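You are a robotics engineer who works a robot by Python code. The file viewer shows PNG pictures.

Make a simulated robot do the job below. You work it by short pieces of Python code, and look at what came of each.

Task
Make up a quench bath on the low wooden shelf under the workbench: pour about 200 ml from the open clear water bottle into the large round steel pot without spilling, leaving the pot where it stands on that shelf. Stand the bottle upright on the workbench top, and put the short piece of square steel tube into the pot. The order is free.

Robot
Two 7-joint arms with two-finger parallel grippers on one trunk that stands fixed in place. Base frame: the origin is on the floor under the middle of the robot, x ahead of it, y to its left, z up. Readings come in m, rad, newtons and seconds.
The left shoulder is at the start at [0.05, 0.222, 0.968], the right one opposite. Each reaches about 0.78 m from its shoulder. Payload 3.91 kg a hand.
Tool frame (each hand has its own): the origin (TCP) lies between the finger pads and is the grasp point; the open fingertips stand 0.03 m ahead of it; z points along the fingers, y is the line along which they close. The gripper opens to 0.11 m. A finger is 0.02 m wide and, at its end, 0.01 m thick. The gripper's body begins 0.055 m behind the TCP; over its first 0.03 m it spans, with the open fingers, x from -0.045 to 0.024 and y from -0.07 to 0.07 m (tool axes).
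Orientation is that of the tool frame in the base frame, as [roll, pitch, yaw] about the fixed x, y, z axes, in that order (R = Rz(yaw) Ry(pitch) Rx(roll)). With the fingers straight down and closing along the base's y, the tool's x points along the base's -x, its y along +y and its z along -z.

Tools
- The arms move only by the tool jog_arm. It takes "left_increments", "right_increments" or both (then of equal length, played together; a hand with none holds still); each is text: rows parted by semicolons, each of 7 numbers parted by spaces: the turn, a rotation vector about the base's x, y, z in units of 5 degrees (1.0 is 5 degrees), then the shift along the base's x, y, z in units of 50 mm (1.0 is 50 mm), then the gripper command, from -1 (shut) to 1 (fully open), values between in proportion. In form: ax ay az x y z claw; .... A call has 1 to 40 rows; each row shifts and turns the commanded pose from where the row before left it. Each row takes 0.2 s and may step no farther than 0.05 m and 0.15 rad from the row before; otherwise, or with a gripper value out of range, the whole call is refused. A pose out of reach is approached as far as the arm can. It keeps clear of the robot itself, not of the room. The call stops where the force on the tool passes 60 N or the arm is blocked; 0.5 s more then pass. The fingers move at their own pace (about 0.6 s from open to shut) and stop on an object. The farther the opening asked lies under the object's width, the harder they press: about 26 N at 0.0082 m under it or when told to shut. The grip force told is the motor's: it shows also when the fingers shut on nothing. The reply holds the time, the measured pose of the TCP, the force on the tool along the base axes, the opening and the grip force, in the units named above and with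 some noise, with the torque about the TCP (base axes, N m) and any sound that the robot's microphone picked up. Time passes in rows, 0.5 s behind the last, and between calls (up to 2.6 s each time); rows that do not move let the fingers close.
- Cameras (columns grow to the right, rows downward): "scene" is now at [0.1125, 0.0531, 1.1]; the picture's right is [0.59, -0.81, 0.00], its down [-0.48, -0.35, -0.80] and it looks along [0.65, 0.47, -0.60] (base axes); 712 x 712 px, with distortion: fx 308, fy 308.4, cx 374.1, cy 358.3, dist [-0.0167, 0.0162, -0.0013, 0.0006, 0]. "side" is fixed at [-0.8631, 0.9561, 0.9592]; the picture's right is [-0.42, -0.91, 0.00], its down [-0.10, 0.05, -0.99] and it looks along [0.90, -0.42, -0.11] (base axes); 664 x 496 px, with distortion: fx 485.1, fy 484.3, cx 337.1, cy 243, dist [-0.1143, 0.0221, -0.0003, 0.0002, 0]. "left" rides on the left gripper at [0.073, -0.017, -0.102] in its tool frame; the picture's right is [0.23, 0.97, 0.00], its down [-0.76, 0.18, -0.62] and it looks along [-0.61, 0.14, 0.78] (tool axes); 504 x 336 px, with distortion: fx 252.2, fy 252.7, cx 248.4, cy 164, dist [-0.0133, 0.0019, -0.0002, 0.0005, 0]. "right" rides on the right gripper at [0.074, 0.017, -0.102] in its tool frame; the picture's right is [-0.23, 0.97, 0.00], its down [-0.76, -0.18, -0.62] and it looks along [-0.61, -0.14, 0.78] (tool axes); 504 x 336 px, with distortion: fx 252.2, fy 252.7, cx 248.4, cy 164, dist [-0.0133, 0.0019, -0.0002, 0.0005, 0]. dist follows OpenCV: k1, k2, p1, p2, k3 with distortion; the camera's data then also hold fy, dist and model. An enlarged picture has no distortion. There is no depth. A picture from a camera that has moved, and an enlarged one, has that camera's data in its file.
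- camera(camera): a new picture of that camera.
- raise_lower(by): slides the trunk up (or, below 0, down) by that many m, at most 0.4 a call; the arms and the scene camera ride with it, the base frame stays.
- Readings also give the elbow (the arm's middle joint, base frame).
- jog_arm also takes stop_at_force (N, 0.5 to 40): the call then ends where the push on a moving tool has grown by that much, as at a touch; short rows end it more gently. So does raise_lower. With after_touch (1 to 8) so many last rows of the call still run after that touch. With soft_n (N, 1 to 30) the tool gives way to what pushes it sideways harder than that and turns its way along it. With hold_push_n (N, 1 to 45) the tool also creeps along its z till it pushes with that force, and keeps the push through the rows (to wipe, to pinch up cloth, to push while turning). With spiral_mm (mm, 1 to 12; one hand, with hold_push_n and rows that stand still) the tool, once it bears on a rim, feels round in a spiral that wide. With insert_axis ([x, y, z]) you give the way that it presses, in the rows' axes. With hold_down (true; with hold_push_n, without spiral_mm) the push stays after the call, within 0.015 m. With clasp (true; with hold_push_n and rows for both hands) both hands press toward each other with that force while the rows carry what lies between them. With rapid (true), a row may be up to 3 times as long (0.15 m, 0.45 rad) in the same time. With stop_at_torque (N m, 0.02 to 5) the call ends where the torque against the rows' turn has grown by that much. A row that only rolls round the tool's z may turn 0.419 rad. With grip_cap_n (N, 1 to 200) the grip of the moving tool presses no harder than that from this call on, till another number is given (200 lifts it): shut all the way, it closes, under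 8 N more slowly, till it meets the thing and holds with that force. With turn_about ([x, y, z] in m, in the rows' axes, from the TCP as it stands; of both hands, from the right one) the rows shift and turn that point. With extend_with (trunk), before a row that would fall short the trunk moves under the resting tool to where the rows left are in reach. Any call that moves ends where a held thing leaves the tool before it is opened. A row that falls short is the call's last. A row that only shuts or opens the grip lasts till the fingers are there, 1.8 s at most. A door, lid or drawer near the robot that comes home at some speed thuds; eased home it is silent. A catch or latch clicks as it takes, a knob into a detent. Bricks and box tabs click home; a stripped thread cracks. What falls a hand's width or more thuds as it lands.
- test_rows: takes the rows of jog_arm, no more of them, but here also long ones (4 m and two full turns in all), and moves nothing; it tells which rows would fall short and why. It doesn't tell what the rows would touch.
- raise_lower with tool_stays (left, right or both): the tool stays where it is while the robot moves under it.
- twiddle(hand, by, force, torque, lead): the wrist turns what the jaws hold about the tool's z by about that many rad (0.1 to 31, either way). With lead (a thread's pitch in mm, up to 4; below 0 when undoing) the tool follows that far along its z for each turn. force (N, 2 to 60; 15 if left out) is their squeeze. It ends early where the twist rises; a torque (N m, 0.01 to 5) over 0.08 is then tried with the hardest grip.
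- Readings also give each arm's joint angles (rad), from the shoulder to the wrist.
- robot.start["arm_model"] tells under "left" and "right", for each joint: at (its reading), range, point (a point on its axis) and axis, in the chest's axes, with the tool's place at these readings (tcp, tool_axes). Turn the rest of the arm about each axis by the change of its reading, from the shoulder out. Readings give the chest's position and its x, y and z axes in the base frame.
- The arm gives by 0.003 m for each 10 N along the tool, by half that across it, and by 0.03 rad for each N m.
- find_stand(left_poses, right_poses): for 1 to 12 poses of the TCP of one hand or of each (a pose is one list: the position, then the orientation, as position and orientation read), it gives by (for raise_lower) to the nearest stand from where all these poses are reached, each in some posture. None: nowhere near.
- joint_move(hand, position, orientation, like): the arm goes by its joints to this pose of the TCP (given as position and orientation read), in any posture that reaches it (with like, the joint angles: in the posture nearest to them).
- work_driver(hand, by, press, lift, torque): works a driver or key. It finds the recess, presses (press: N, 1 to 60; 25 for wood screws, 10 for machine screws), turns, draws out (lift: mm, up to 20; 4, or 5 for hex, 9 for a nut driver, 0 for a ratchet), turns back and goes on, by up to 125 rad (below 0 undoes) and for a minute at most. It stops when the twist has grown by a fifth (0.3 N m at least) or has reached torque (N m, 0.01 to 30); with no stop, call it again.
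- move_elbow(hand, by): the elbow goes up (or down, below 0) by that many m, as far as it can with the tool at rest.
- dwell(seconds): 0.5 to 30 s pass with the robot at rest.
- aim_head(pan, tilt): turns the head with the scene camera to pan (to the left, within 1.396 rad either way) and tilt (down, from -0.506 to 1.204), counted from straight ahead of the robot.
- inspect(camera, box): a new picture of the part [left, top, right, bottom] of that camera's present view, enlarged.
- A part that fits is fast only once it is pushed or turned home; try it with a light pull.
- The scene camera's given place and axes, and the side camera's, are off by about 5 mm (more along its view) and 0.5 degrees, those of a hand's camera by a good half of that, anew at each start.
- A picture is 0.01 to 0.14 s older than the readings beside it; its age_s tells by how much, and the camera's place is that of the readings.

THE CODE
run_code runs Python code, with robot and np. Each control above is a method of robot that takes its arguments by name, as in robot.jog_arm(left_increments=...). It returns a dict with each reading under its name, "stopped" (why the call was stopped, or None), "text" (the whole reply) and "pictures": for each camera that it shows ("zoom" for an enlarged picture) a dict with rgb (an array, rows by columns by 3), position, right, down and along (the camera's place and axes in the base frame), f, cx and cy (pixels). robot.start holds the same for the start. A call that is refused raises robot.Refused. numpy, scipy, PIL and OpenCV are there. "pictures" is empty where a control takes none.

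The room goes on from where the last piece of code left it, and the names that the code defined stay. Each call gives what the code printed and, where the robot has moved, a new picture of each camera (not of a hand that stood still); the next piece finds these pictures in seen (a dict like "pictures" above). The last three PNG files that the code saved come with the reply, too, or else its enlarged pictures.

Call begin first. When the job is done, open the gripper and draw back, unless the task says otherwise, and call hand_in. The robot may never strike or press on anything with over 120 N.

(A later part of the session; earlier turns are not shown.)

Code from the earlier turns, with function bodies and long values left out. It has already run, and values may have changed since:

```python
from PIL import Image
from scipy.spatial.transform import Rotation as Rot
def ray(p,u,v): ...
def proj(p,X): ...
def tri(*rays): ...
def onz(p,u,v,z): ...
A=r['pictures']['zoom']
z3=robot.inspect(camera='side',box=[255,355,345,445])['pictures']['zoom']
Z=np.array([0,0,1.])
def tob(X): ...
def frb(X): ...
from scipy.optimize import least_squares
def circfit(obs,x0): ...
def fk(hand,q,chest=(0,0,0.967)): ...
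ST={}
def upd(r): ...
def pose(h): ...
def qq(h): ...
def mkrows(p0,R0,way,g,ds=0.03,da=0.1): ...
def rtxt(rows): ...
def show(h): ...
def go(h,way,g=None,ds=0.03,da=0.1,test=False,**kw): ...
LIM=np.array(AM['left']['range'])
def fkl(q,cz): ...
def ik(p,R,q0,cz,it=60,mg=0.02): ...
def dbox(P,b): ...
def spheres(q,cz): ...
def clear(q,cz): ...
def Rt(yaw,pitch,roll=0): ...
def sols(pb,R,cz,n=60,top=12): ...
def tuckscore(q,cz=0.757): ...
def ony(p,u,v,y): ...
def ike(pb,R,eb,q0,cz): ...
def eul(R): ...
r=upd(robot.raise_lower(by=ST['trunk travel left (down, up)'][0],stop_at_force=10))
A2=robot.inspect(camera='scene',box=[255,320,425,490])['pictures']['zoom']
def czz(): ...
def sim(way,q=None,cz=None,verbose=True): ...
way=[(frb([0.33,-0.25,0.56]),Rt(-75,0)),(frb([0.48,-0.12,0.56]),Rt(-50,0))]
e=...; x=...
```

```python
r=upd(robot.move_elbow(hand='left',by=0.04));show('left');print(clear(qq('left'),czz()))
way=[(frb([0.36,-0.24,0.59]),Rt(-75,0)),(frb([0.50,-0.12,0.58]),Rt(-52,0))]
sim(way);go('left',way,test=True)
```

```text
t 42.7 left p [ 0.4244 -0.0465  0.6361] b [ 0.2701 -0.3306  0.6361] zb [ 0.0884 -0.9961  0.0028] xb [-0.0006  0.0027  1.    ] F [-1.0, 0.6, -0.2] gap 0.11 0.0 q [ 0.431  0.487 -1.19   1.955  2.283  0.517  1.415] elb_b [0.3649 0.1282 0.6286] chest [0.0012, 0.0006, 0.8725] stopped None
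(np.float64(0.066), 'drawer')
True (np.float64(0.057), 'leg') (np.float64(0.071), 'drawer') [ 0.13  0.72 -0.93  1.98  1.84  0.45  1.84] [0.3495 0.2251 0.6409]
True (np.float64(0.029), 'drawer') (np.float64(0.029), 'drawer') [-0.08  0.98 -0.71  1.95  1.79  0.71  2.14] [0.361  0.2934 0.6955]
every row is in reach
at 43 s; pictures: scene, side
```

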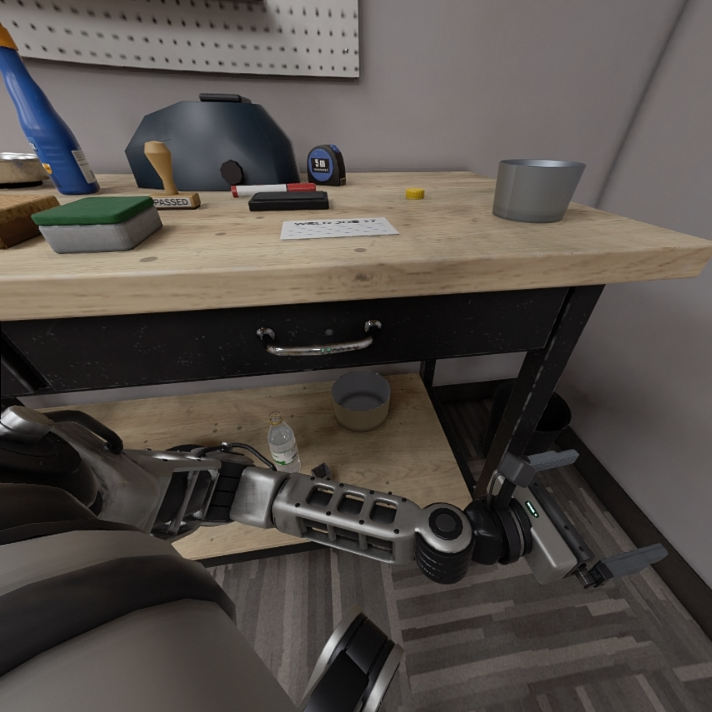

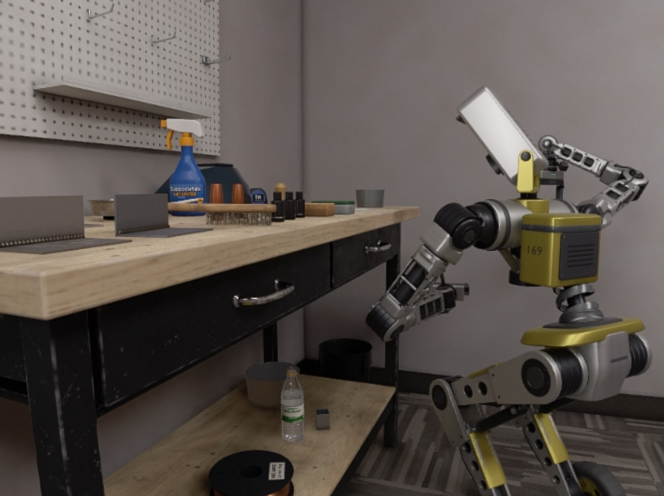

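```python
for w in [(frb([0.36,-0.24,0.60]),Rt(-75,0)),(frb([0.44,-0.19,0.60]),Rt(-64,0)),(frb([0.52,-0.16,0.61]),Rt(-55,0))]:
    go('left',[w]);c=clear(qq('left'),czz());print(c)
    if c[0]<0.025:break
```

```text
["left joints allow a turn about the tool's z of: [5.061, -2.443]"]
t 44.2 left p [0.4257 0.0819 0.5999] b [ 0.361  -0.24    0.5999] zb [ 0.2566 -0.9665 -0.0017] xb [ 0.001  -0.0015  1.    ] F [0.0, 0.7, -0.1] gap 0.11 0.1 q [ 0.143  0.737 -0.939  2.007  1.902  0.452  1.798] elb_b [0.3544 0.2285 0.6454] chest [-0.0003, 0.0016, 0.8736] stopped None
(np.float64(0.064), 'drawer')
["left joints allow a turn about the tool's z of: [5.061, -2.269]"]
t 45.3 left p [0.4469 0.1743 0.6022] b [ 0.4409 -0.1889  0.6022] zb [ 0.439  -0.8985 -0.0028] xb [ 0.0013 -0.0025  1.    ] F [-0.1, -0.1, -0.6] gap 0.11 0.1 q [ 0.047  0.866 -0.789  2.009  1.876  0.541  1.932] elb_b [0.3613 0.2593 0.6718] chest [-0.0003, 0.0016, 0.8736] stopped None
(np.float64(0.044), 'drawer')
["left joints allow a turn about the tool's z of: [5.236, -2.269]"]
t 46.5 left p [0.4827 0.2491 0.6089] b [ 0.5189 -0.1607  0.6089] zb [ 0.5734 -0.8192  0.0039] xb [-0.0078 -0.0007  1.    ] F [0.2, -0.4, -0.6] gap 0.11 0.0 q [ 0.068  0.942 -0.7    1.925  1.932  0.578  2.014] elb_b [0.3756 0.2676 0.6863] chest [-0.0003, 0.0016, 0.8736] stopped None
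(np.float64(0.021), 'drawer')
at 47 s; pictures: scene, left, side
```

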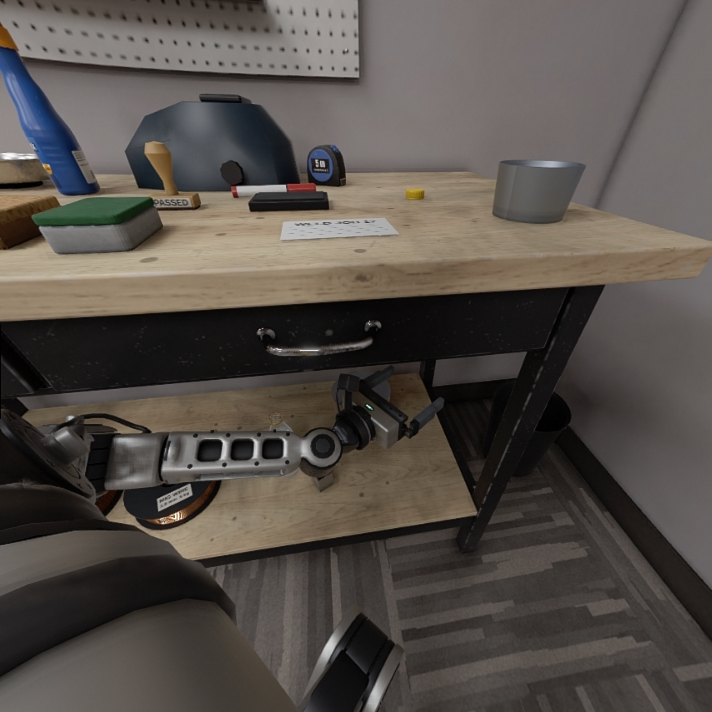

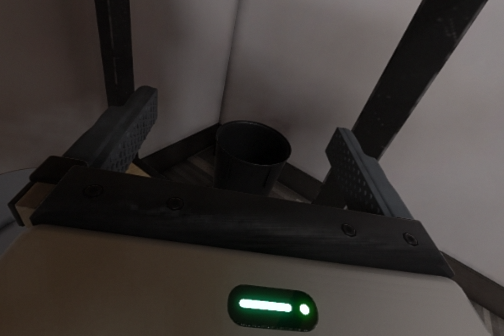

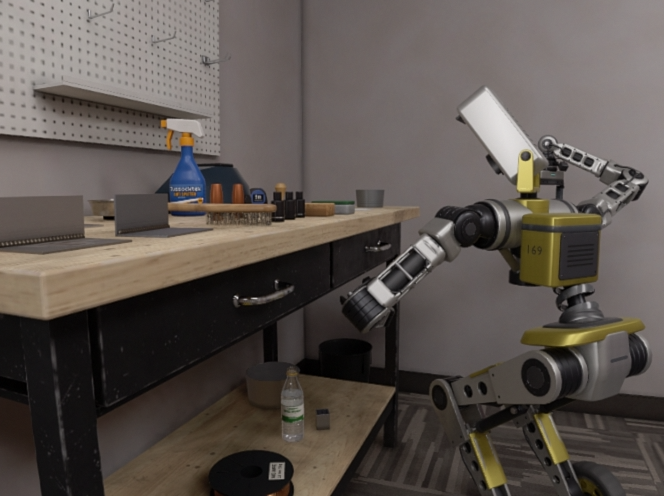

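```python
r=upd(robot.raise_lower(by=ST['trunk travel left (down, up)'][0],stop_at_force=10));show('left');print(r['text']);print(clear(qq('left'),czz()))
```

```text
t 54.2 left p [0.4824 0.2498 0.4932] b [ 0.5192 -0.1599  0.4932] zb [ 0.5726 -0.8198  0.004 ] xb [-0.0078 -0.0006  1.    ] F [0.3, 1.0, -0.8] gap 0.11 0.1 q [ 0.066  0.941 -0.7    1.927  1.93   0.578  2.014] elb_b [0.3719 0.2713 0.5751] chest [-0.0001, -0.0005, 0.7588] stopped None
t: 54.2
left_position: [0.4824, 0.2498, 0.4932]
left_orientation: [-1.035, -1.563, -2.291]
left_force: [0.3, 1.0, -0.8]
left_torque: [0.01, -0.04, -0.02]
left_finger_gap: 0.11
left_gripper_force: 0.1
left_joint angles: [0.066, 0.941, -0.7, 1.927, 1.93, 0.578, 2.014]
left_elbow: [0.0751, 0.4542, 0.5751]
right_position: [0.3022, -0.3635, 0.8089]
right_orientation: [3.139, 0.0, -3.14]
right_force: [-0.6, 0.8, -0.1]
right_torque: [-0.03, -0.03, 0.03]
right_finger_gap: 0.11
right_gripper_force: 0.1
right_joint angles: [2.957, 1.236, -2.318, 1.887, -1.007, 2.012, -2.524]
right_elbow: [0.0856, -0.4985, 0.8664]
trunk travel left (down, up): [0.0, 0.482]
chest position: [-0.0001, -0.0005, 0.7588]
chest axes: [[1.0, 0.0, 0.0], [0.0, 1.0, 0.0], [0.0, 0.0, 1.0]]
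head pan, tilt: [0.632, 0.644]
(np.float64(0.104), 'drawer')
at 54 s; pictures: scene, right, left, side
```

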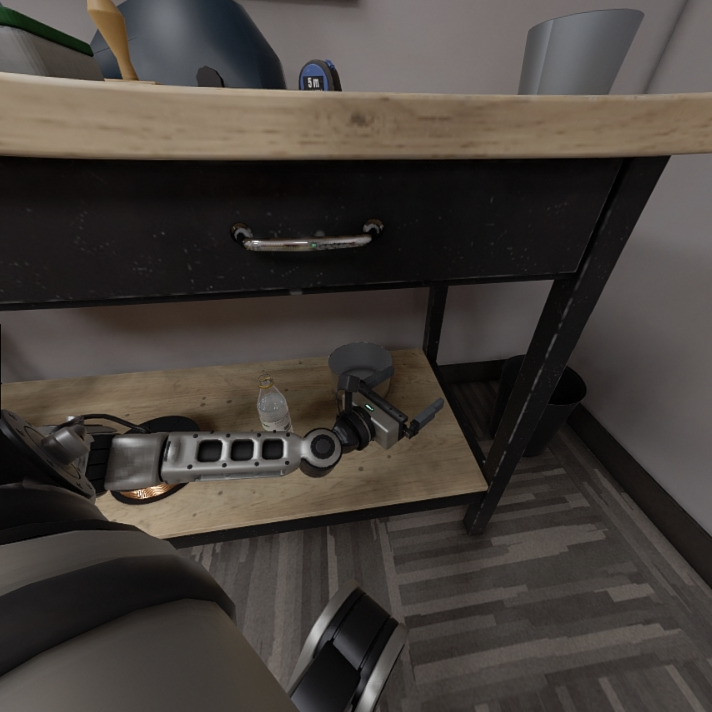

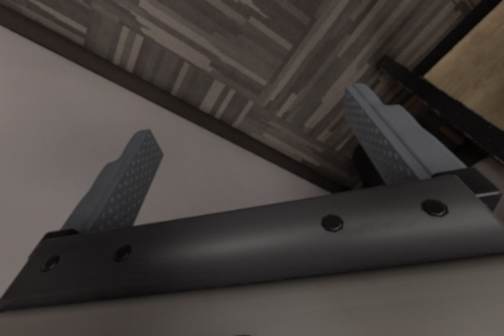

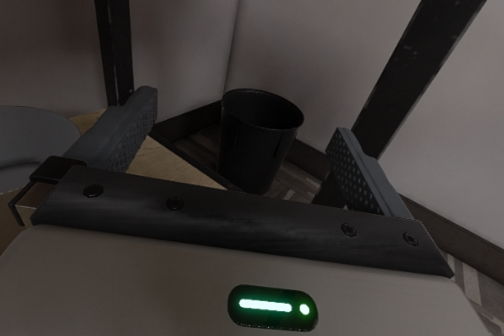

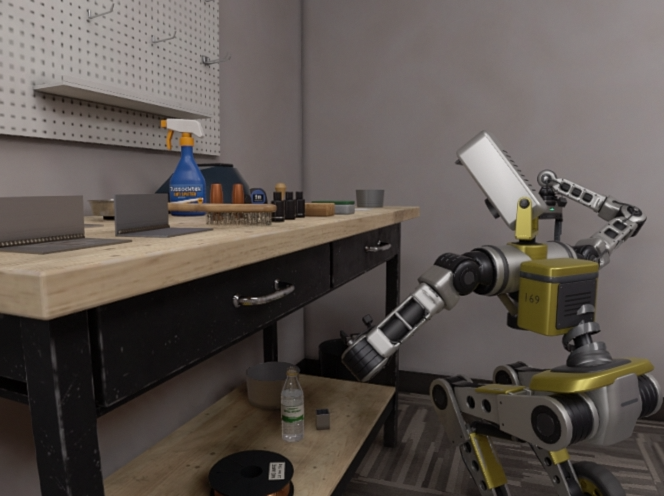

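```python
way=[(frb([0.58,-0.10,0.50]),Rt(-15,10))]
sim(way);go('left',way,test=True)
go('left',way)
H1=robot.camera(camera='left')['pictures']['left']
H1z=robot.inspect(camera='left',box=[100,0,370,180])['pictures']['zoom']
```

```text
True (np.float64(0.105), 'drawer') (np.float64(0.111), 'body') [ 0.14  0.78 -0.62  1.99  2.47  1.25  1.5 ] [0.3658 0.235  0.5441]
every row is in reach
["left joints allow a turn about the tool's z of: [5.061, -1.745]"]
t 56.3 left p [0.4825 0.3336 0.4998] b [ 0.578  -0.1002  0.4998] zb [ 0.9521 -0.2523 -0.1729] xb [ 0.1669 -0.0451  0.9849] F [0.1, -0.3, 0.1] gap 0.11 0.0 q [ 0.136  0.777 -0.618  1.991  2.464  1.253  1.489] elb_b [0.364  0.2334 0.5423] chest [-0.0001, -0.0005, 0.7585] stopped None
at 56 s; pictures: scene, left, side, 050_zoom.png
```

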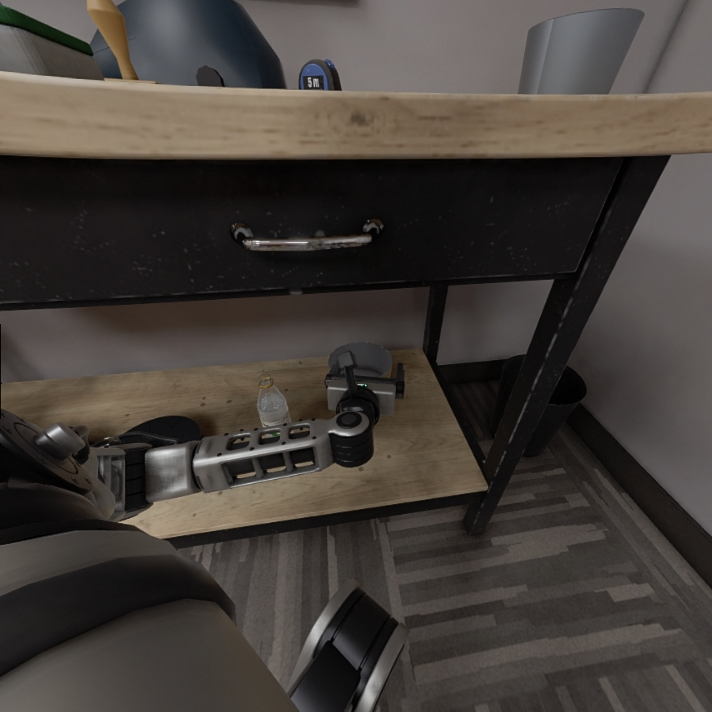

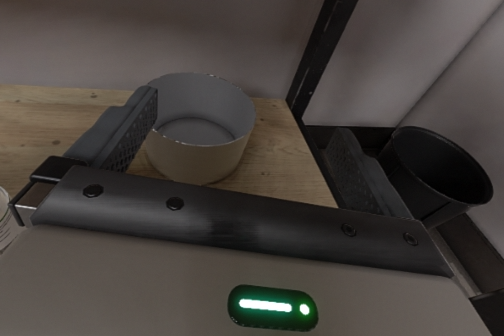

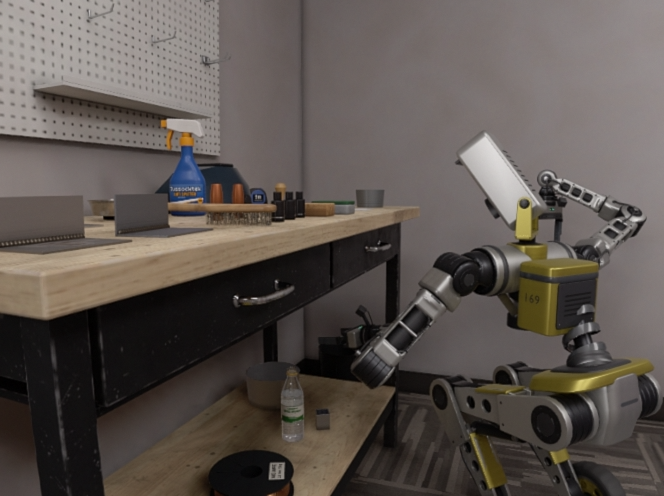

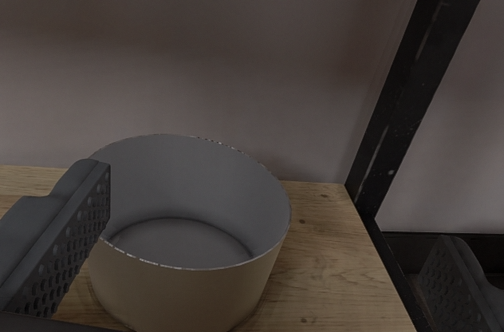

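```python
rimH=[(95,152),(125,138),(165,133),(210,140),(255,160),(282,186),(291,210),(282,240),(250,261),(200,269),(160,265),(125,253),(103,238)]
rimA2=[(321,300),(335,258),(380,226),(445,214),(510,225),(555,258),(568,297),(550,342),(500,373),(440,383),(380,373),(337,342)]
rimz3=[(45,100),(70,68),(130,45),(200,37),(270,44),(320,62),(333,82),(80,130),(150,142),(230,139)]
for obs in ([(H1z,rimH),(A2,rimA2)],[(H1z,rimH),(z3,rimz3)]):
    x,e=circfit(obs,[0.62,0.49,0.35,0.09]);print('pot rim',x,tob(x[:3]),e)
for o in [(H1z,rimH),(A2,rimA2),(z3,rimz3)]:
    f=lambda x:[np.hypot(*(onz(o[0],*uv,0.355)[:2]-x[:2]))-x[2] for uv in o[1]]
    s=least_squares(f,[0.65,0.5,0.09]);print(tob([*s.x[:2],0.355]),s.x[2])
way=[(frb([0.50,0.0,0.45]),Rt(5,25))]
sim(way);go('left',way,test=True)
```

```text
pot rim [0.6839 0.5187 0.326  0.0972] [ 0.8514 -0.1094  0.326 ] 0.006340956109963269
pot rim [0.6572 0.4929 0.352  0.0887] [ 0.8142 -0.1091  0.352 ] 0.0026501960651755807
[ 0.8103 -0.1085  0.355 ] 0.08641541733775579
[ 0.8233 -0.1022  0.355 ] 0.09241744576353614
[ 0.8097 -0.1022  0.355 ] 0.08981897942748247
True (np.float64(0.089), 'body') (np.float64(0.089), 'body') [-0.15  0.74 -0.54  2.21  2.53  1.66  1.56] [0.3152 0.2735 0.5324]
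every row is in reach
at 56 s; pictures: scene, side
```

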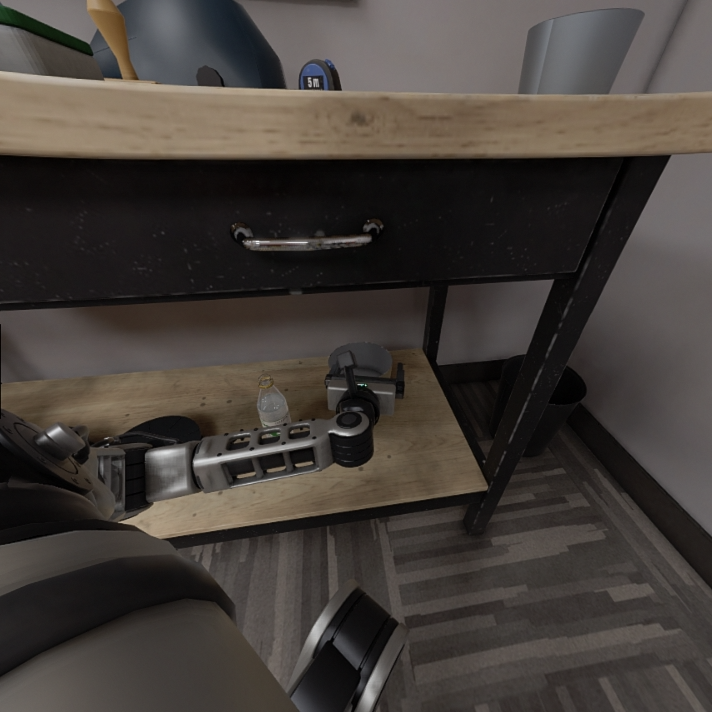

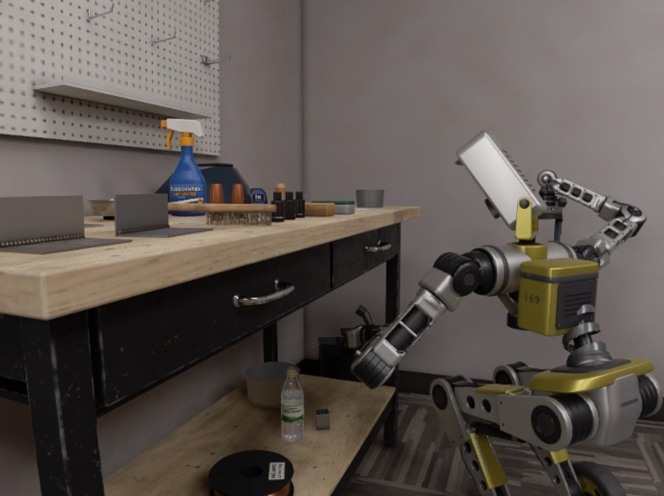

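```python
way=[(frb([0.50,0.04,0.44]),Rt(0,22))]
sim(way);go('left',way)
H2=robot.camera(camera='left')['pictures']['left']
H2z=robot.inspect(camera='left',box=[40,0,340,200])['pictures']['zoom']
```

```text
True (np.float64(0.087), 'body') (np.float64(0.087), 'body') [-0.34  0.93 -0.51  2.23  2.48  1.53  1.74] [0.3217 0.3211 0.5771]
["left joints allow a turn about the tool's z of: [5.236, -1.92]"]
t 58.0 left p [0.3276 0.3806 0.4404] b [0.5004 0.0418 0.4404] zb [ 0.9269 -0.0044 -0.3754] xb [0.3754 0.0009 0.9269] F [0.2, -0.6, -0.4] gap 0.11 0.0 q [-0.337  0.948 -0.515  2.238  2.494  1.534  1.758] elb_b [0.3254 0.325  0.5819] chest [-0.0001, -0.0005, 0.7586] stopped None
at 58 s; pictures: scene, left, side, 056_zoom.png
```

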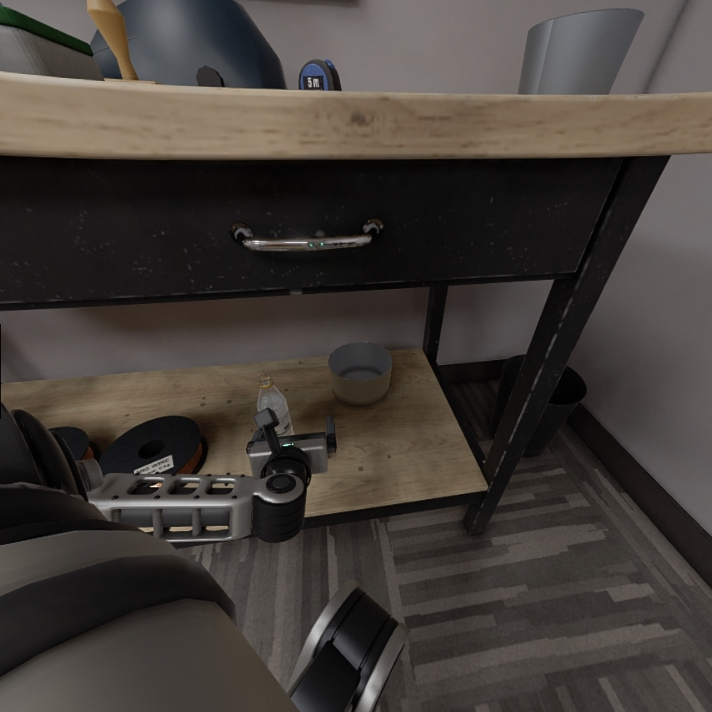

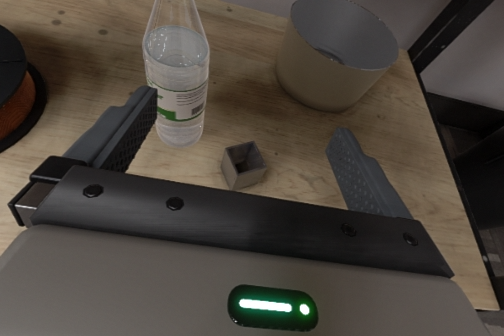

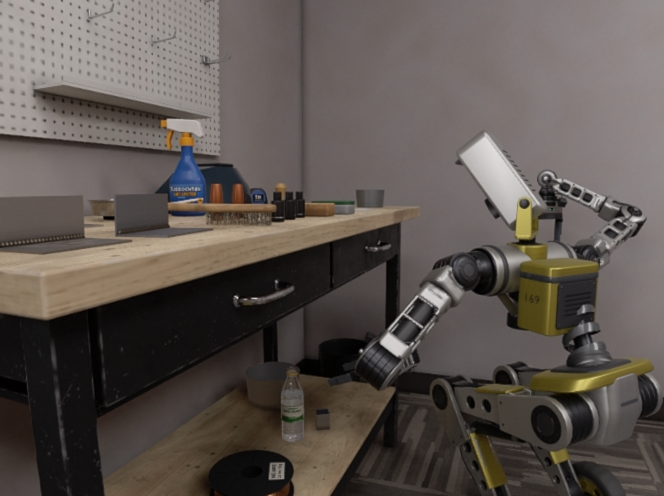

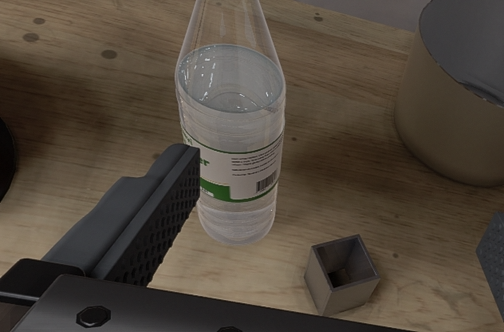

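```python
H2t=robot.inspect(camera='left',box=[195,130,300,200])['pictures']['zoom']
SB=robot.inspect(camera='side',box=[237,362,348,445])['pictures']['zoom']
print({a:b for a,b in SB.items() if a!='rgb'})
im=Image.fromarray(SB['rgb']).crop((250,0,430,496)).resize((540,1488),Image.LANCZOS);im.save('bot.png')
Image.fromarray(H2t['rgb']).resize((1008,672),Image.LANCZOS).save('tube.png')
```

```text
{'position': array([-0.8631,  0.9561,  0.9592]), 'right': array([-0.4203, -0.9074,  0.    ]), 'down': array([-0.0973,  0.0451, -0.9942]), 'along': array([ 0.9022, -0.4179, -0.1072]), 'f': 2759.0, 'cx': 592.3, 'cy': -682.7, 'age_s': 0.084}
at 58 s; pictures: bot.png, tube.png
```

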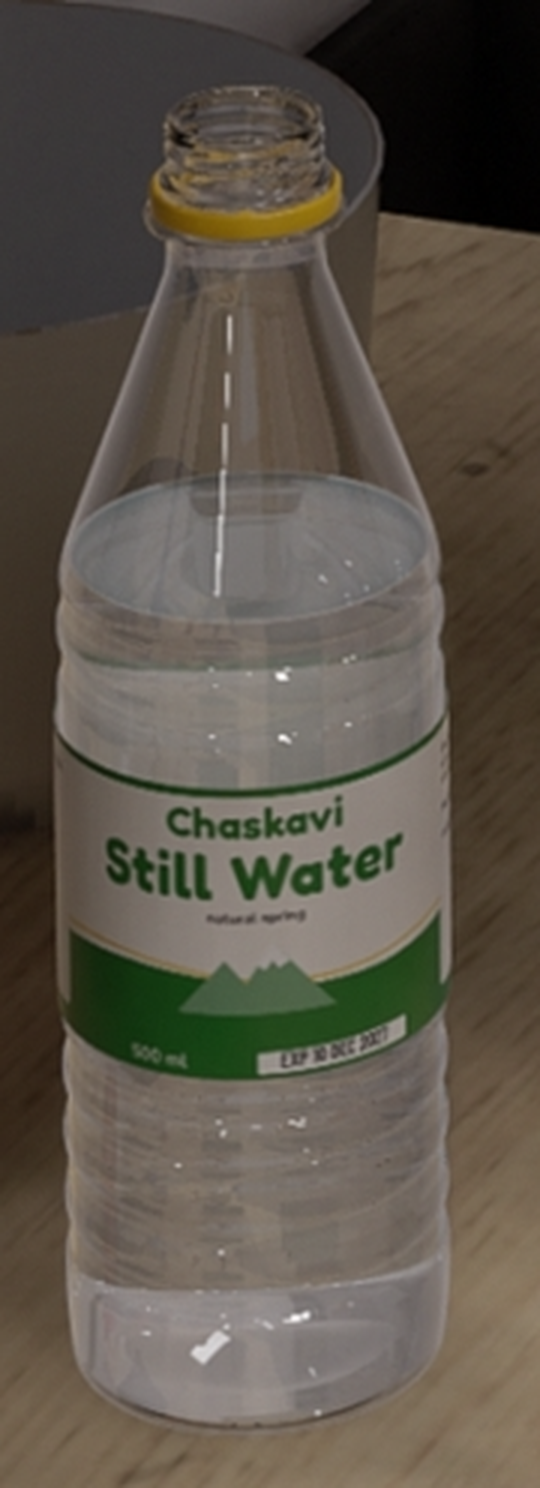

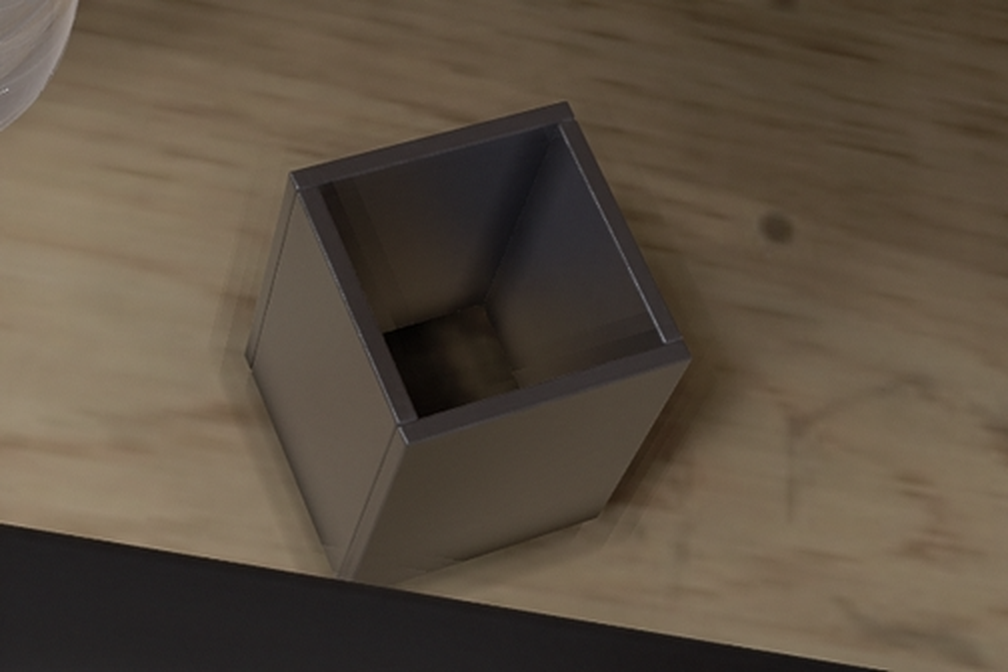

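```python
tc=[]
for h,a,s in [((290,173),(259,434),(424,326)),((407,443),(286,474),(493,323)),((691,358),(336,444),(485,291)),((567,101),(307,403),(416,294))]:
    rh=ray(H2t,h[0]/2-.25,h[1]/2-.25)
    X,e=tri(rh,ray(z3,*s));X2,e2=tri(rh,ray(z3,*s),ray(A,*a));tc.append(X);print(tob(X),e,tob(X2),e2)
tc=np.array(tc);print('centre',tob(tc.mean(0)),[np.linalg.norm(tc[i]-tc[i-1]) for i in range(4)],[np.degrees(np.arctan2(*tob(tc[i]-tc[i-1])[1::-1])) for i in range(4)])
X,e=tri(ray(H2t,245/2,360/2),ray(z3,423,411));print('bottom',tob(X),e)
X,e=tri(ray(H2t,598/2,517/2),ray(A,341,479));print('bottom',tob(X),e)
def sb(u,v): return (250+u/3-1/3,v/3-1/3)
X,e=tri(ray(H2z,229,79),ray(SB,*sb(250,550)));print('water centre',tob(X),e);BW=X
# profile: points on the plane through the axis facing the side camera
o=SB['position'];nrm=(BW-o)*[1,1,0];nrm/=np.linalg.norm(nrm);lat=np.cross(nrm,Z)
def pl(u,v):
    o,d=ray(SB,*sb(u,v));X=o+d*((BW-o)@nrm)/(d@nrm);return (X-BW)@lat,X[2]
for nm,l,r_ in [('lip',(165,118),(322,118)),('lipin',(178,118),(308,118)),('neck',(166,265),(324,262)),('cone',(112,400),(383,400)),('water',(68,553),(432,547)),('sh',(58,590),(442,585)),('labeltop',(54,725),(448,712)),('labelbot',(58,1005),(451,992)),('rib',(64,1145),(451,1140)),('low',(70,1300),(448,1300)),('base',(80,1365),(440,1360))]:
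    a,b=pl(*l),pl(*r_);print(nm,'r %.4f c %.4f z %.4f'%((b[0]-a[0])/2,(a[0]+b[0])/2,(a[1]+b[1])/2))
```

```text
[0.5878 0.0464 0.304 ] [0.0021, 0.0021] [0.5877 0.0498 0.3072] [0.0031, 0.004, 0.0047]
[0.5547 0.0284 0.3033] [0.0027, 0.0027] [0.5551 0.0318 0.307 ] [0.0028, 0.0052, 0.0053]
[ 0.5719 -0.0038  0.3047] [0.0024, 0.0024] [ 0.5723 -0.0013  0.3074] [0.0018, 0.0044, 0.0041]
[0.606  0.014  0.3048] [0.0016, 0.0016] [0.6059 0.017  0.3077] [0.0025, 0.0035, 0.0043]
centre [0.5801 0.0212 0.3042] [np.float64(0.037206067617905896), np.float64(0.037642312942043586), np.float64(0.03655127975630508), np.float64(0.03839288970053567)] [np.float64(119.31200587303384), np.float64(-151.39905769658696), np.float64(-61.85358480287856), np.float64(27.600188152078868)]
bottom [0.5888 0.0458 0.2541] [0.0019, 0.0019]
bottom [ 0.5658 -0.0001  0.2786] [0.0011, 0.0011]
water centre [0.6343 0.1092 0.3882] [0.001, 0.001]
lip r 0.0128 c -0.0009 z 0.4626
lipin r 0.0106 c -0.0009 z 0.4626
neck r 0.0129 c -0.0009 z 0.4380
cone r 0.0221 c -0.0007 z 0.4148
water r 0.0298 c -0.0005 z 0.3892
sh r 0.0314 c -0.0005 z 0.3827
labeltop r 0.0323 c -0.0006 z 0.3603
labelbot r 0.0323 c -0.0005 z 0.3120
rib r 0.0319 c -0.0003 z 0.2870
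low r 0.0312 c -0.0003 z 0.2596
base r 0.0298 c -0.0002 z 0.2486
at 58 s; pictures: none, as the robot has not moved
```

```python
BOT=np.array([0.634,0.112]);POT=np.array([0.814,-0.107]);PR=0.089;PZ=0.353
def handpts(p,R,gap):
    L=[]
    for x in np.linspace(-0.045,0.024,6):
        for y in np.linspace(-0.07,0.07,11):
            for z in (-0.055,-0.07,-0.085,-0.11):L.append((x,y,z))
    for s in(-1,1):
        for z in np.linspace(-0.055,0.03,18):
            th=0.01 if z>0.0 else 0.02;w=0.01 if z>0 else 0.01-z*0.08
            for x in(-w,w):
                for y in(gap/2,gap/2+th):L.append((x,s*y,z))
    for x in(0.05,0.095):
        for y in(-0.04,0.005):
            for z in(-0.085,-0.135):L.append((x,y,z))
    return tob(p+np.array(L)@R.T)
def dcyl(P,c,r,ztop,shell=False):
    dr=np.hypot(P[:,0]-c[0],P[:,1]-c[1])-r
    dr=np.abs(dr) if shell else np.maximum(dr,0)
    return np.hypot(dr,np.maximum(P[:,2]-ztop,0))
def objclear(q,cz,gap):
    p,R,_,_=fkl(q,cz);P=handpts(p,R,gap);S=spheres(q,cz)[:12];Sb=tob(S[:,:3])
    return dict(bot=round(min(dcyl(P,BOT,0.033,0.40).min(),dcyl(P,BOT,0.02,0.468).min(),(dcyl(Sb,BOT,0.025,0.468)-S[:,3]).min()),3),pot=round(dcyl(P,POT,PR,PZ,True).min(),3),shelf=round(P[:,2].min()-0.256,3))
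TY=28.5;TP=54
Rg=Rt(TY,TP);tip=frb([0.580,0.022,0.305-0.018])+0.007*Rt(TY,0)[:,2];pg=tip-0.03*Rg[:,2];print('grasp tcp',tob(pg))
q=qq('left')
for w in [(pg-0.07*Rg[:,2],Rg),(pg,Rg),(pg+[0,0,0.03],Rg),(frb([0.60,-0.06,0.43]),Rt(10,TP)),(frb([0.70,-0.07,0.44]),Rt(-20,TP))]:
    q=sim([w],q);print('   ',objclear(q,czz(),0.07))
dv=POT-np.array([0.191,0.123]);D=np.linalg.norm(dv);u=dv/D;yw=np.degrees(np.arctan2(u[1],u[0]));print(D,yw)
for s_,z_ in[(0.62,0.42),(0.62,0.36),(0.62,0.34),(0.62,0.33),(0.615,0.33),(0.625,0.335)]:
    pb=[*(np.array([0.191,0.123])+u*s_),z_];q2=sim([(frb(pb),Rt(yw,TP))],q);print('   ',s_,z_,np.round(pb,3),objclear(q2,czz(),0.05))
```

```text
grasp tcp [0.5707 0.0169 0.3113]
True (np.float64(0.063), 'body') (np.float64(0.063), 'body') [-0.    0.32 -0.11  1.85  2.84  1.69  1.36] [0.2703 0.1758 0.4758]
    {'bot': np.float64(0.084), 'pot': np.float64(0.159), 'shelf': np.float64(0.082)}
True (np.float64(0.023), 'shelf') (np.float64(0.023), 'shelf') [ 0.01  0.31 -0.04  1.6   2.84  1.45  1.35] [0.2719 0.1711 0.4754]
    {'bot': np.float64(0.043), 'pot': np.float64(0.132), 'shelf': np.float64(0.025)}
True (np.float64(0.038), 'shelf') (np.float64(0.053), 'shelf') [ 0.02  0.3  -0.    1.7   2.84  1.53  1.28] [0.2711 0.1696 0.4749]
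    {'bot': np.float64(0.043), 'pot': np.float64(0.132), 'shelf': np.float64(0.055)}
True (np.float64(0.048), 'body') (np.float64(0.048), 'body') [0.23 0.19 0.05 1.77 2.84 1.6  0.82] [0.2937 0.1048 0.479 ]
    {'bot': np.float64(0.092), 'pot': np.float64(0.109), 'shelf': np.float64(0.144)}
True (np.float64(0.016), 'body') (np.float64(0.016), 'body') [ 0.64 -0.1   0.76  1.46  2.84  1.27 -0.34] [ 0.3141 -0.0204  0.5279]
    {'bot': np.float64(0.069), 'pot': np.float64(0.062), 'shelf': np.float64(0.154)}
0.66410014305073 -20.26320716215789
True (np.float64(0.022), 'body') (np.float64(0.044), 'body') [ 0.83  0.09  0.75  0.94  2.82  1.03 -0.26] [ 0.3828 -0.0071  0.5707]
    0.62 0.42 [ 0.773 -0.092  0.42 ] {'bot': np.float64(0.104), 'pot': np.float64(0.054), 'shelf': np.float64(0.134)}
True (np.float64(0.02), 'body') (np.float64(0.05), 'body') [ 0.82  0.14  0.78  0.7   2.81  0.82 -0.24] [0.3909 0.0063 0.5703]
    0.62 0.36 [ 0.773 -0.092  0.36 ] {'bot': np.float64(0.087), 'pot': np.float64(0.017), 'shelf': np.float64(0.074)}
True (np.float64(0.019), 'body') (np.float64(0.052), 'shelf') [ 0.84  0.18  0.79  0.57  2.8   0.73 -0.22] [0.3986 0.0125 0.575 ]
    0.62 0.34 [ 0.773 -0.092  0.34 ] {'bot': np.float64(0.08), 'pot': np.float64(0.006), 'shelf': np.float64(0.054)}
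True (np.float64(0.019), 'body') (np.float64(0.042), 'shelf') [ 0.85  0.2   0.79  0.49  2.78  0.67 -0.2 ] [0.4043 0.0164 0.5792]
    0.62 0.33 [ 0.773 -0.092  0.33 ] {'bot': np.float64(0.078), 'pot': np.float64(0.001), 'shelf': np.float64(0.044)}
True (np.float64(0.019), 'body') (np.float64(0.042), 'shelf') [ 0.82  0.17  0.8   0.57  2.8   0.71 -0.22] [0.3957 0.0135 0.5711]
    0.615 0.33 [ 0.768 -0.09   0.33 ] {'bot': np.float64(0.077), 'pot': np.float64(0.0), 'shelf': np.float64(0.044)}
True (np.float64(0.019), 'body') (np.float64(0.047), 'shelf') [ 0.88  0.22  0.78  0.45  2.78  0.67 -0.18] [0.4104 0.0177 0.5859]
    0.625 0.335 [ 0.777 -0.093  0.335] {'bot': np.float64(0.08), 'pot': np.float64(0.006), 'shelf': np.float64(0.049)}
at 58 s; pictures: none, as the robot has not moved
```

```python
SH=np.array([0.191,0.123])
def potp(s_,z_): return frb([*(SH+u*s_),z_])
Rp=Rt(yw,TP)
def longrows(p0,R0,way,g):
    return mkrows(p0,R0,way,g,ds=0.045,da=0.14)
way=[(pg-0.07*Rg[:,2],Rg),(pg,Rg),(pg+[0,0,0.04],Rg),(frb([0.62,-0.04,0.43]),Rt(5,TP)),(potp(0.628,0.42),Rp),(potp(0.628,0.335),Rp)]
rows=longrows(*pose('left'),way,1.0);print(len(rows))
print(robot.test_rows(left_increments=rtxt(rows))['text'])
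```

```text
18
left hand would fall short: row 8, 9, 10, 11, 12, 13, 14, 15, 16 (row 8: the arm would meet the robot's body; short by 0.03 m and 0.0 rad; another posture of the arm reaches the last pose; with extend_with the robot looks for a place from which the rows are in reach)
at 58 s; pictures: scene, side
```

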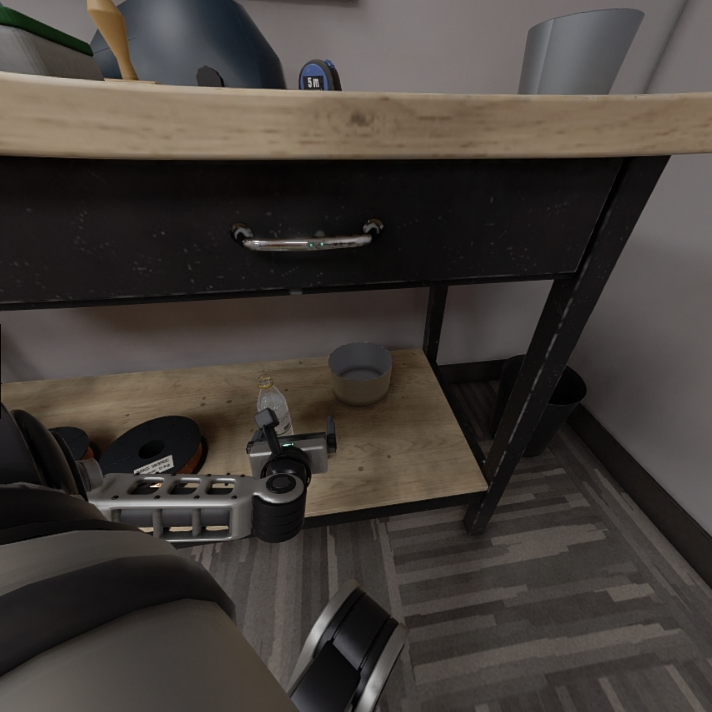

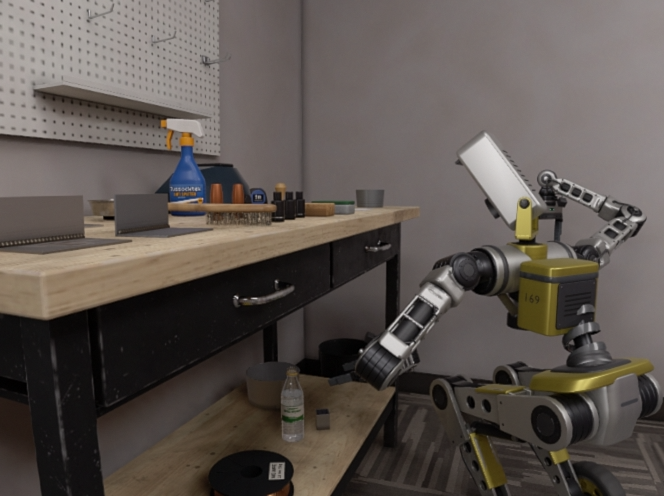

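```python
def alt(q):
    o=q.copy();o[4]=q[4]-np.pi if q[4]>0 else q[4]+np.pi;o[5]=-q[5];o[6]=q[6]-np.pi if q[6]>0 else q[6]+np.pi;return o
_L=LIM.copy()
LIM[4]=[-7,7];LIM[6]=[-7,7]
for nm,p_,R_ in [('pre',pg-0.07*Rg[:,2],Rg),('g',pg,Rg),('mid',frb([0.62,-0.04,0.43]),Rt(5,TP)),('over',potp(0.628,0.42),Rp),('in',potp(0.628,0.335),Rp)]:
    for eb in ([0.3,0.25,0.45],[0.35,0.3,0.55],[0.42,0.25,0.66]):
        q,ok=ike(tob(p_),R_,eb,qq('left'),czz());print(nm,ok,np.round(q,2),np.round(tob(fkl(q,czz())[2][3]),2),clear(q,czz()))
LIM[:]=_L
```

```text
pre True [ 0.03  0.48 -0.25  1.85  2.98  1.73  1.52] [0.3  0.2  0.49] (np.float64(0.08), 'shelf')
pre True [ 0.18  0.76 -0.58  1.85  3.27  1.74  1.84] [0.37 0.22 0.54] (np.float64(0.08), 'shelf')
pre True [ 0.7   1.   -1.32  1.85  3.62  1.61  2.24] [0.44 0.21 0.63] (np.float64(0.038), 'drawer')
g True [ 0.04  0.48 -0.22  1.6   2.99  1.49  1.52] [0.31 0.2  0.49] (np.float64(0.023), 'shelf')
g True [ 0.18  0.75 -0.61  1.6   3.26  1.49  1.83] [0.37 0.22 0.54] (np.float64(0.023), 'shelf')
g True [ 0.7   0.97 -1.4   1.6   3.59  1.38  2.22] [0.44 0.21 0.62] (np.float64(0.023), 'shelf')
mid True [ 0.2   0.49 -0.09  1.77  3.14  1.56  0.95] [0.34 0.17 0.5 ] (np.float64(0.083), 'body')
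mid True [ 0.29  0.78 -0.4   1.77  3.38  1.52  1.26] [0.39 0.21 0.56] (np.float64(0.103), 'drawer')
mid True [ 0.7   1.07 -1.05  1.77  3.64  1.38  1.62] [0.45 0.23 0.64] (np.float64(0.026), 'drawer')
over True [ 0.74  0.51 -0.17  0.87  3.48  1.    0.26] [0.43 0.09 0.58] (np.float64(0.077), 'drawer')
over True [ 0.81  0.67 -0.57  0.87  3.74  0.93  0.44] [0.45 0.12 0.6 ] (np.float64(0.055), 'drawer')
over True [ 1.    0.79 -1.13  0.87  4.04  0.79  0.63] [0.47 0.13 0.65] (np.float64(0.017), 'drawer')
in True [ 0.85  0.43 -0.28  0.39  3.55  0.64  0.18] [0.43 0.06 0.59] (np.float64(0.047), 'shelf')
in True [ 0.9   0.5  -0.72  0.39  3.87  0.59  0.3 ] [0.44 0.06 0.6 ] (np.float64(0.047), 'shelf')
in True [ 0.99  0.56 -1.29  0.39  4.29  0.51  0.42] [0.45 0.07 0.62] (np.float64(0.043), 'drawer')
at 58 s; pictures: none, as the robot has not moved
```

```python
cz=czz()
def armfor(wb,eb,q):
    f=lambda a:np.r_[30*(fkl(np.r_[a,0,0,0],cz)[2][5]-frb(wb)),fkl(np.r_[a,0,0,0],cz)[2][3]-frb(eb)]
    return least_squares(f,q[:4]).x
a4=armfor([0.52,-0.03,0.55],[0.40,0.22,0.57],qq('left'));print(a4)
def jpath(qs,step=0.08):
    out=[]
    for a,b in zip(qs[:-1],qs[1:]):
        n=max(1,int(np.ceil(np.abs(b-a).max()/step)))
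        out+=[a+(b-a)*i/n for i in range(1,n+1)]
    return out
qa=np.r_[a4,2.4,0.5,1.6];qb=np.r_[a4,2.4,-0.45,1.6];qc=np.r_[a4,-0.5,-0.45,-1.6]
for seg in ([qq('left'),qa],[qa,qb],[qb,qc]):
    P=jpath(seg);print(min(clear(q,cz) for q in P),{k:min(objclear(q,cz,0.11)[k] for q in P) for k in('bot','pot','shelf')},tob(fkl(P[-1],cz)[0]))
    qs=sim([fkl(q,cz)[:2] for q in P],seg[0],verbose=False);print('  sim end',np.round(qs,2))
```

```text
[ 0.2739  0.8614 -0.4853  1.6917]
(np.float64(0.091), 'drawer') {'bot': np.float64(0.056), 'pot': np.float64(0.142), 'shelf': np.float64(0.163)} [ 0.6674 -0.1498  0.5508]
  sim end [ 0.33  0.92 -0.6   1.69  2.37  0.55  1.71]
(np.float64(0.073), 'leg') {'bot': np.float64(0.111), 'pot': np.float64(0.166), 'shelf': np.float64(0.242)} [ 0.5085 -0.2195  0.5413]
  sim end [ 0.26  0.85 -0.46  1.69  2.37 -0.46  1.62]
(np.float64(0.082), 'leg') {'bot': np.float64(0.095), 'pot': np.float64(0.095), 'shelf': np.float64(0.147)} [ 0.6599 -0.157   0.5303]
  sim end [ 0.62  1.07 -1.04  1.69 -0.67 -0.62 -1.11]
at 58 s; pictures: none, as the robot has not moved
```

```python
def jgo(qs,**kw):
    P=jpath(qs);return go('left',[fkl(q,czz())[:2] for q in P],ds=0.04,da=0.14,**kw)
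jgo([qq('left'),qa]);print(clear(qq('left'),czz()))
q=qq('left');qb=q.copy();qb[5]=-0.45
jgo([q,qb]);print(clear(qq('left'),czz()))
```

```text
["left joints allow a turn about the tool's z of: [5.236, -2.269]"]
t 61.0 left p [0.5818 0.3611 0.5503] b [ 0.6681 -0.1502  0.5503] zb [ 0.78   -0.6258  0.0017] xb [-0.0193 -0.0214  0.9996] F [-0.5, 0.2, -0.3] gap 0.11 0.0 q [ 0.337  0.913 -0.595  1.684  2.379  0.553  1.693] elb_b [0.4092 0.2296 0.5842] chest [-0.0001, -0.0005, 0.7586] stopped None
(np.float64(0.083), 'drawer')
["left joints allow a turn about the tool's z of: [4.887, -1.571]"]
t 63.9 left p [0.5111 0.1946 0.5245] b [ 0.5009 -0.2194  0.5245] zb [-0.1001 -0.9874 -0.1228] xb [ 0.0285 -0.1263  0.9916] F [0.2, 0.4, 0.5] gap 0.11 0.0 q [ 0.316  0.897 -0.562  1.684  2.347 -0.463  1.71 ] elb_b [0.4044 0.232  0.5781] chest [-0.0001, -0.0005, 0.7587] stopped None
(np.float64(0.087), 'leg')
at 64 s; pictures: scene, left, side
```

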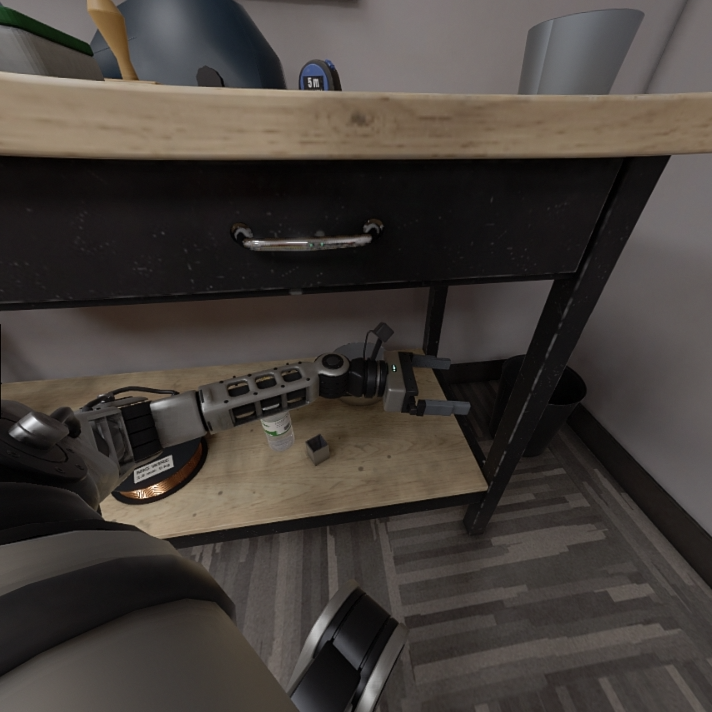

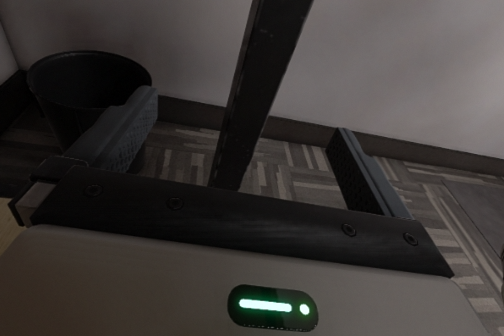

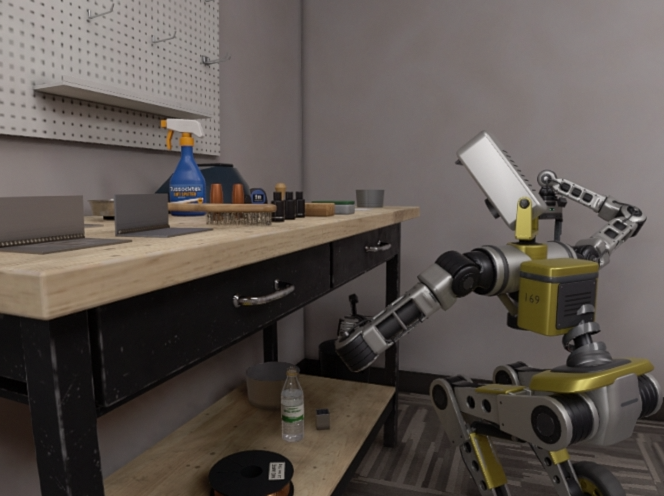

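```python
for a,b in [(1.6,0.9),(0.9,0.1),(0.3,-0.7),(-0.2,-1.6)]:
    q=qq('left');qn=q.copy();qn[4]=a;qn[5]=-0.5;qn[6]=b
    P=jpath([q,qn]);c=min(clear(x,czz()) for x in P);oc={k:min(objclear(x,czz(),0.11)[k] for x in P) for k in('bot','pot','shelf')};print(c,oc)
    if c[0]<0.04 or min(oc.values())<0.04:break
    jgo([q,qn])
    if ST['left_elbow'][2]>0.595:
        upd(robot.move_elbow(hand='left',by=0.575-ST['left_elbow'][2]));show('left')
```

```text
(np.float64(0.083), 'leg') {'bot': np.float64(0.11), 'pot': np.float64(0.18), 'shelf': np.float64(0.139)}
["left joints allow a turn about the tool's z of: [3.84, -2.967]"]
t 66.5 left p [0.5167 0.2224 0.4682] b [ 0.5244 -0.2035  0.4682] zb [ 0.0212 -0.9038 -0.4275] xb [-0.995  -0.0607  0.0789] F [-0.6, 0.4, 0.4] gap 0.11 0.1 q [ 0.377  0.944 -0.661  1.681  1.66  -0.44   0.887] elb_b [0.414  0.2322 0.5908] chest [-0.0001, -0.0005, 0.7587] stopped None
(np.float64(0.075), 'drawer') {'bot': np.float64(0.11), 'pot': np.float64(0.111), 'shelf': np.float64(0.129)}
["left joints allow a turn about the tool's z of: [5.585, -3.491]"]
t 70.9 left p [0.5377 0.2791 0.4426] b [ 0.5791 -0.1778  0.4426] zb [ 0.2974 -0.766  -0.57  ] xb [-0.226   0.5235 -0.8215] F [-0.5, -0.9, -0.7] gap 0.11 0.1 q [ 0.506  1.021 -0.864  1.682  0.852 -0.417  0.265] elb_b [0.43   0.2314 0.6164] chest [0.0002, -0.0015, 0.758] stopped None
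t 72.0 left p [0.5375 0.2777 0.4415] b [ 0.578  -0.1787  0.4415] zb [ 0.2959 -0.7666 -0.5699] xb [-0.2276  0.5229 -0.8215] F [0.6, 0.0, 0.5] gap 0.11 0.1 q [ 0.304  0.874 -0.524  1.682  0.915 -0.569  0.009] elb_b [0.3992 0.2281 0.5733] chest [0.0002, -0.0015, 0.7576] stopped None
(np.float64(0.092), 'drawer') {'bot': np.float64(0.095), 'pot': np.float64(0.11), 'shelf': np.float64(0.135)}
["left joints allow a turn about the tool's z of: [4.014, -2.269]"]
t 75.7 left p [0.5667 0.3229 0.4679] b [ 0.6305 -0.1669  0.4679] zb [ 0.5699 -0.7017 -0.4275] xb [ 0.7093  0.6828 -0.1751] F [-0.6, -0.2, -0.6] gap 0.11 0.1 q [ 0.387  0.953 -0.679  1.679  0.202 -0.469 -0.497] elb_b [0.415  0.2296 0.5949] chest [0.0002, -0.0015, 0.7576] stopped None
(np.float64(0.073), 'drawer') {'bot': np.float64(0.092), 'pot': np.float64(0.083), 'shelf': np.float64(0.14)}
["left joints allow a turn about the tool's z of: [2.618, -3.491]"]
t 78.9 left p [0.5759 0.3465 0.4941] b [ 0.6536 -0.1565  0.4941] zb [ 0.6923 -0.6625 -0.2862] xb [ 0.3772 -0.0059  0.9261] F [0.4, 0.1, -0.4] gap 0.11 0.0 q [ 0.607  1.063 -1.014  1.682 -0.333 -0.546 -1.281] elb_b [0.4391 0.2327 0.6347] chest [0.0002, -0.0015, 0.7576] stopped None
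t 80.2 left p [0.575  0.3458 0.4943] b [ 0.6525 -0.1564  0.4943] zb [ 0.6904 -0.6663 -0.2816] xb [ 0.3735 -0.0051  0.9276] F [-0.6, -0.5, -0.7] gap 0.11 0.2 q [ 0.305  0.895 -0.546  1.684 -0.14  -0.483 -1.749] elb_b [0.4026 0.2322 0.5774] chest [0.0002, -0.0015, 0.7585] stopped None
at 80 s; pictures: scene, left, side
```

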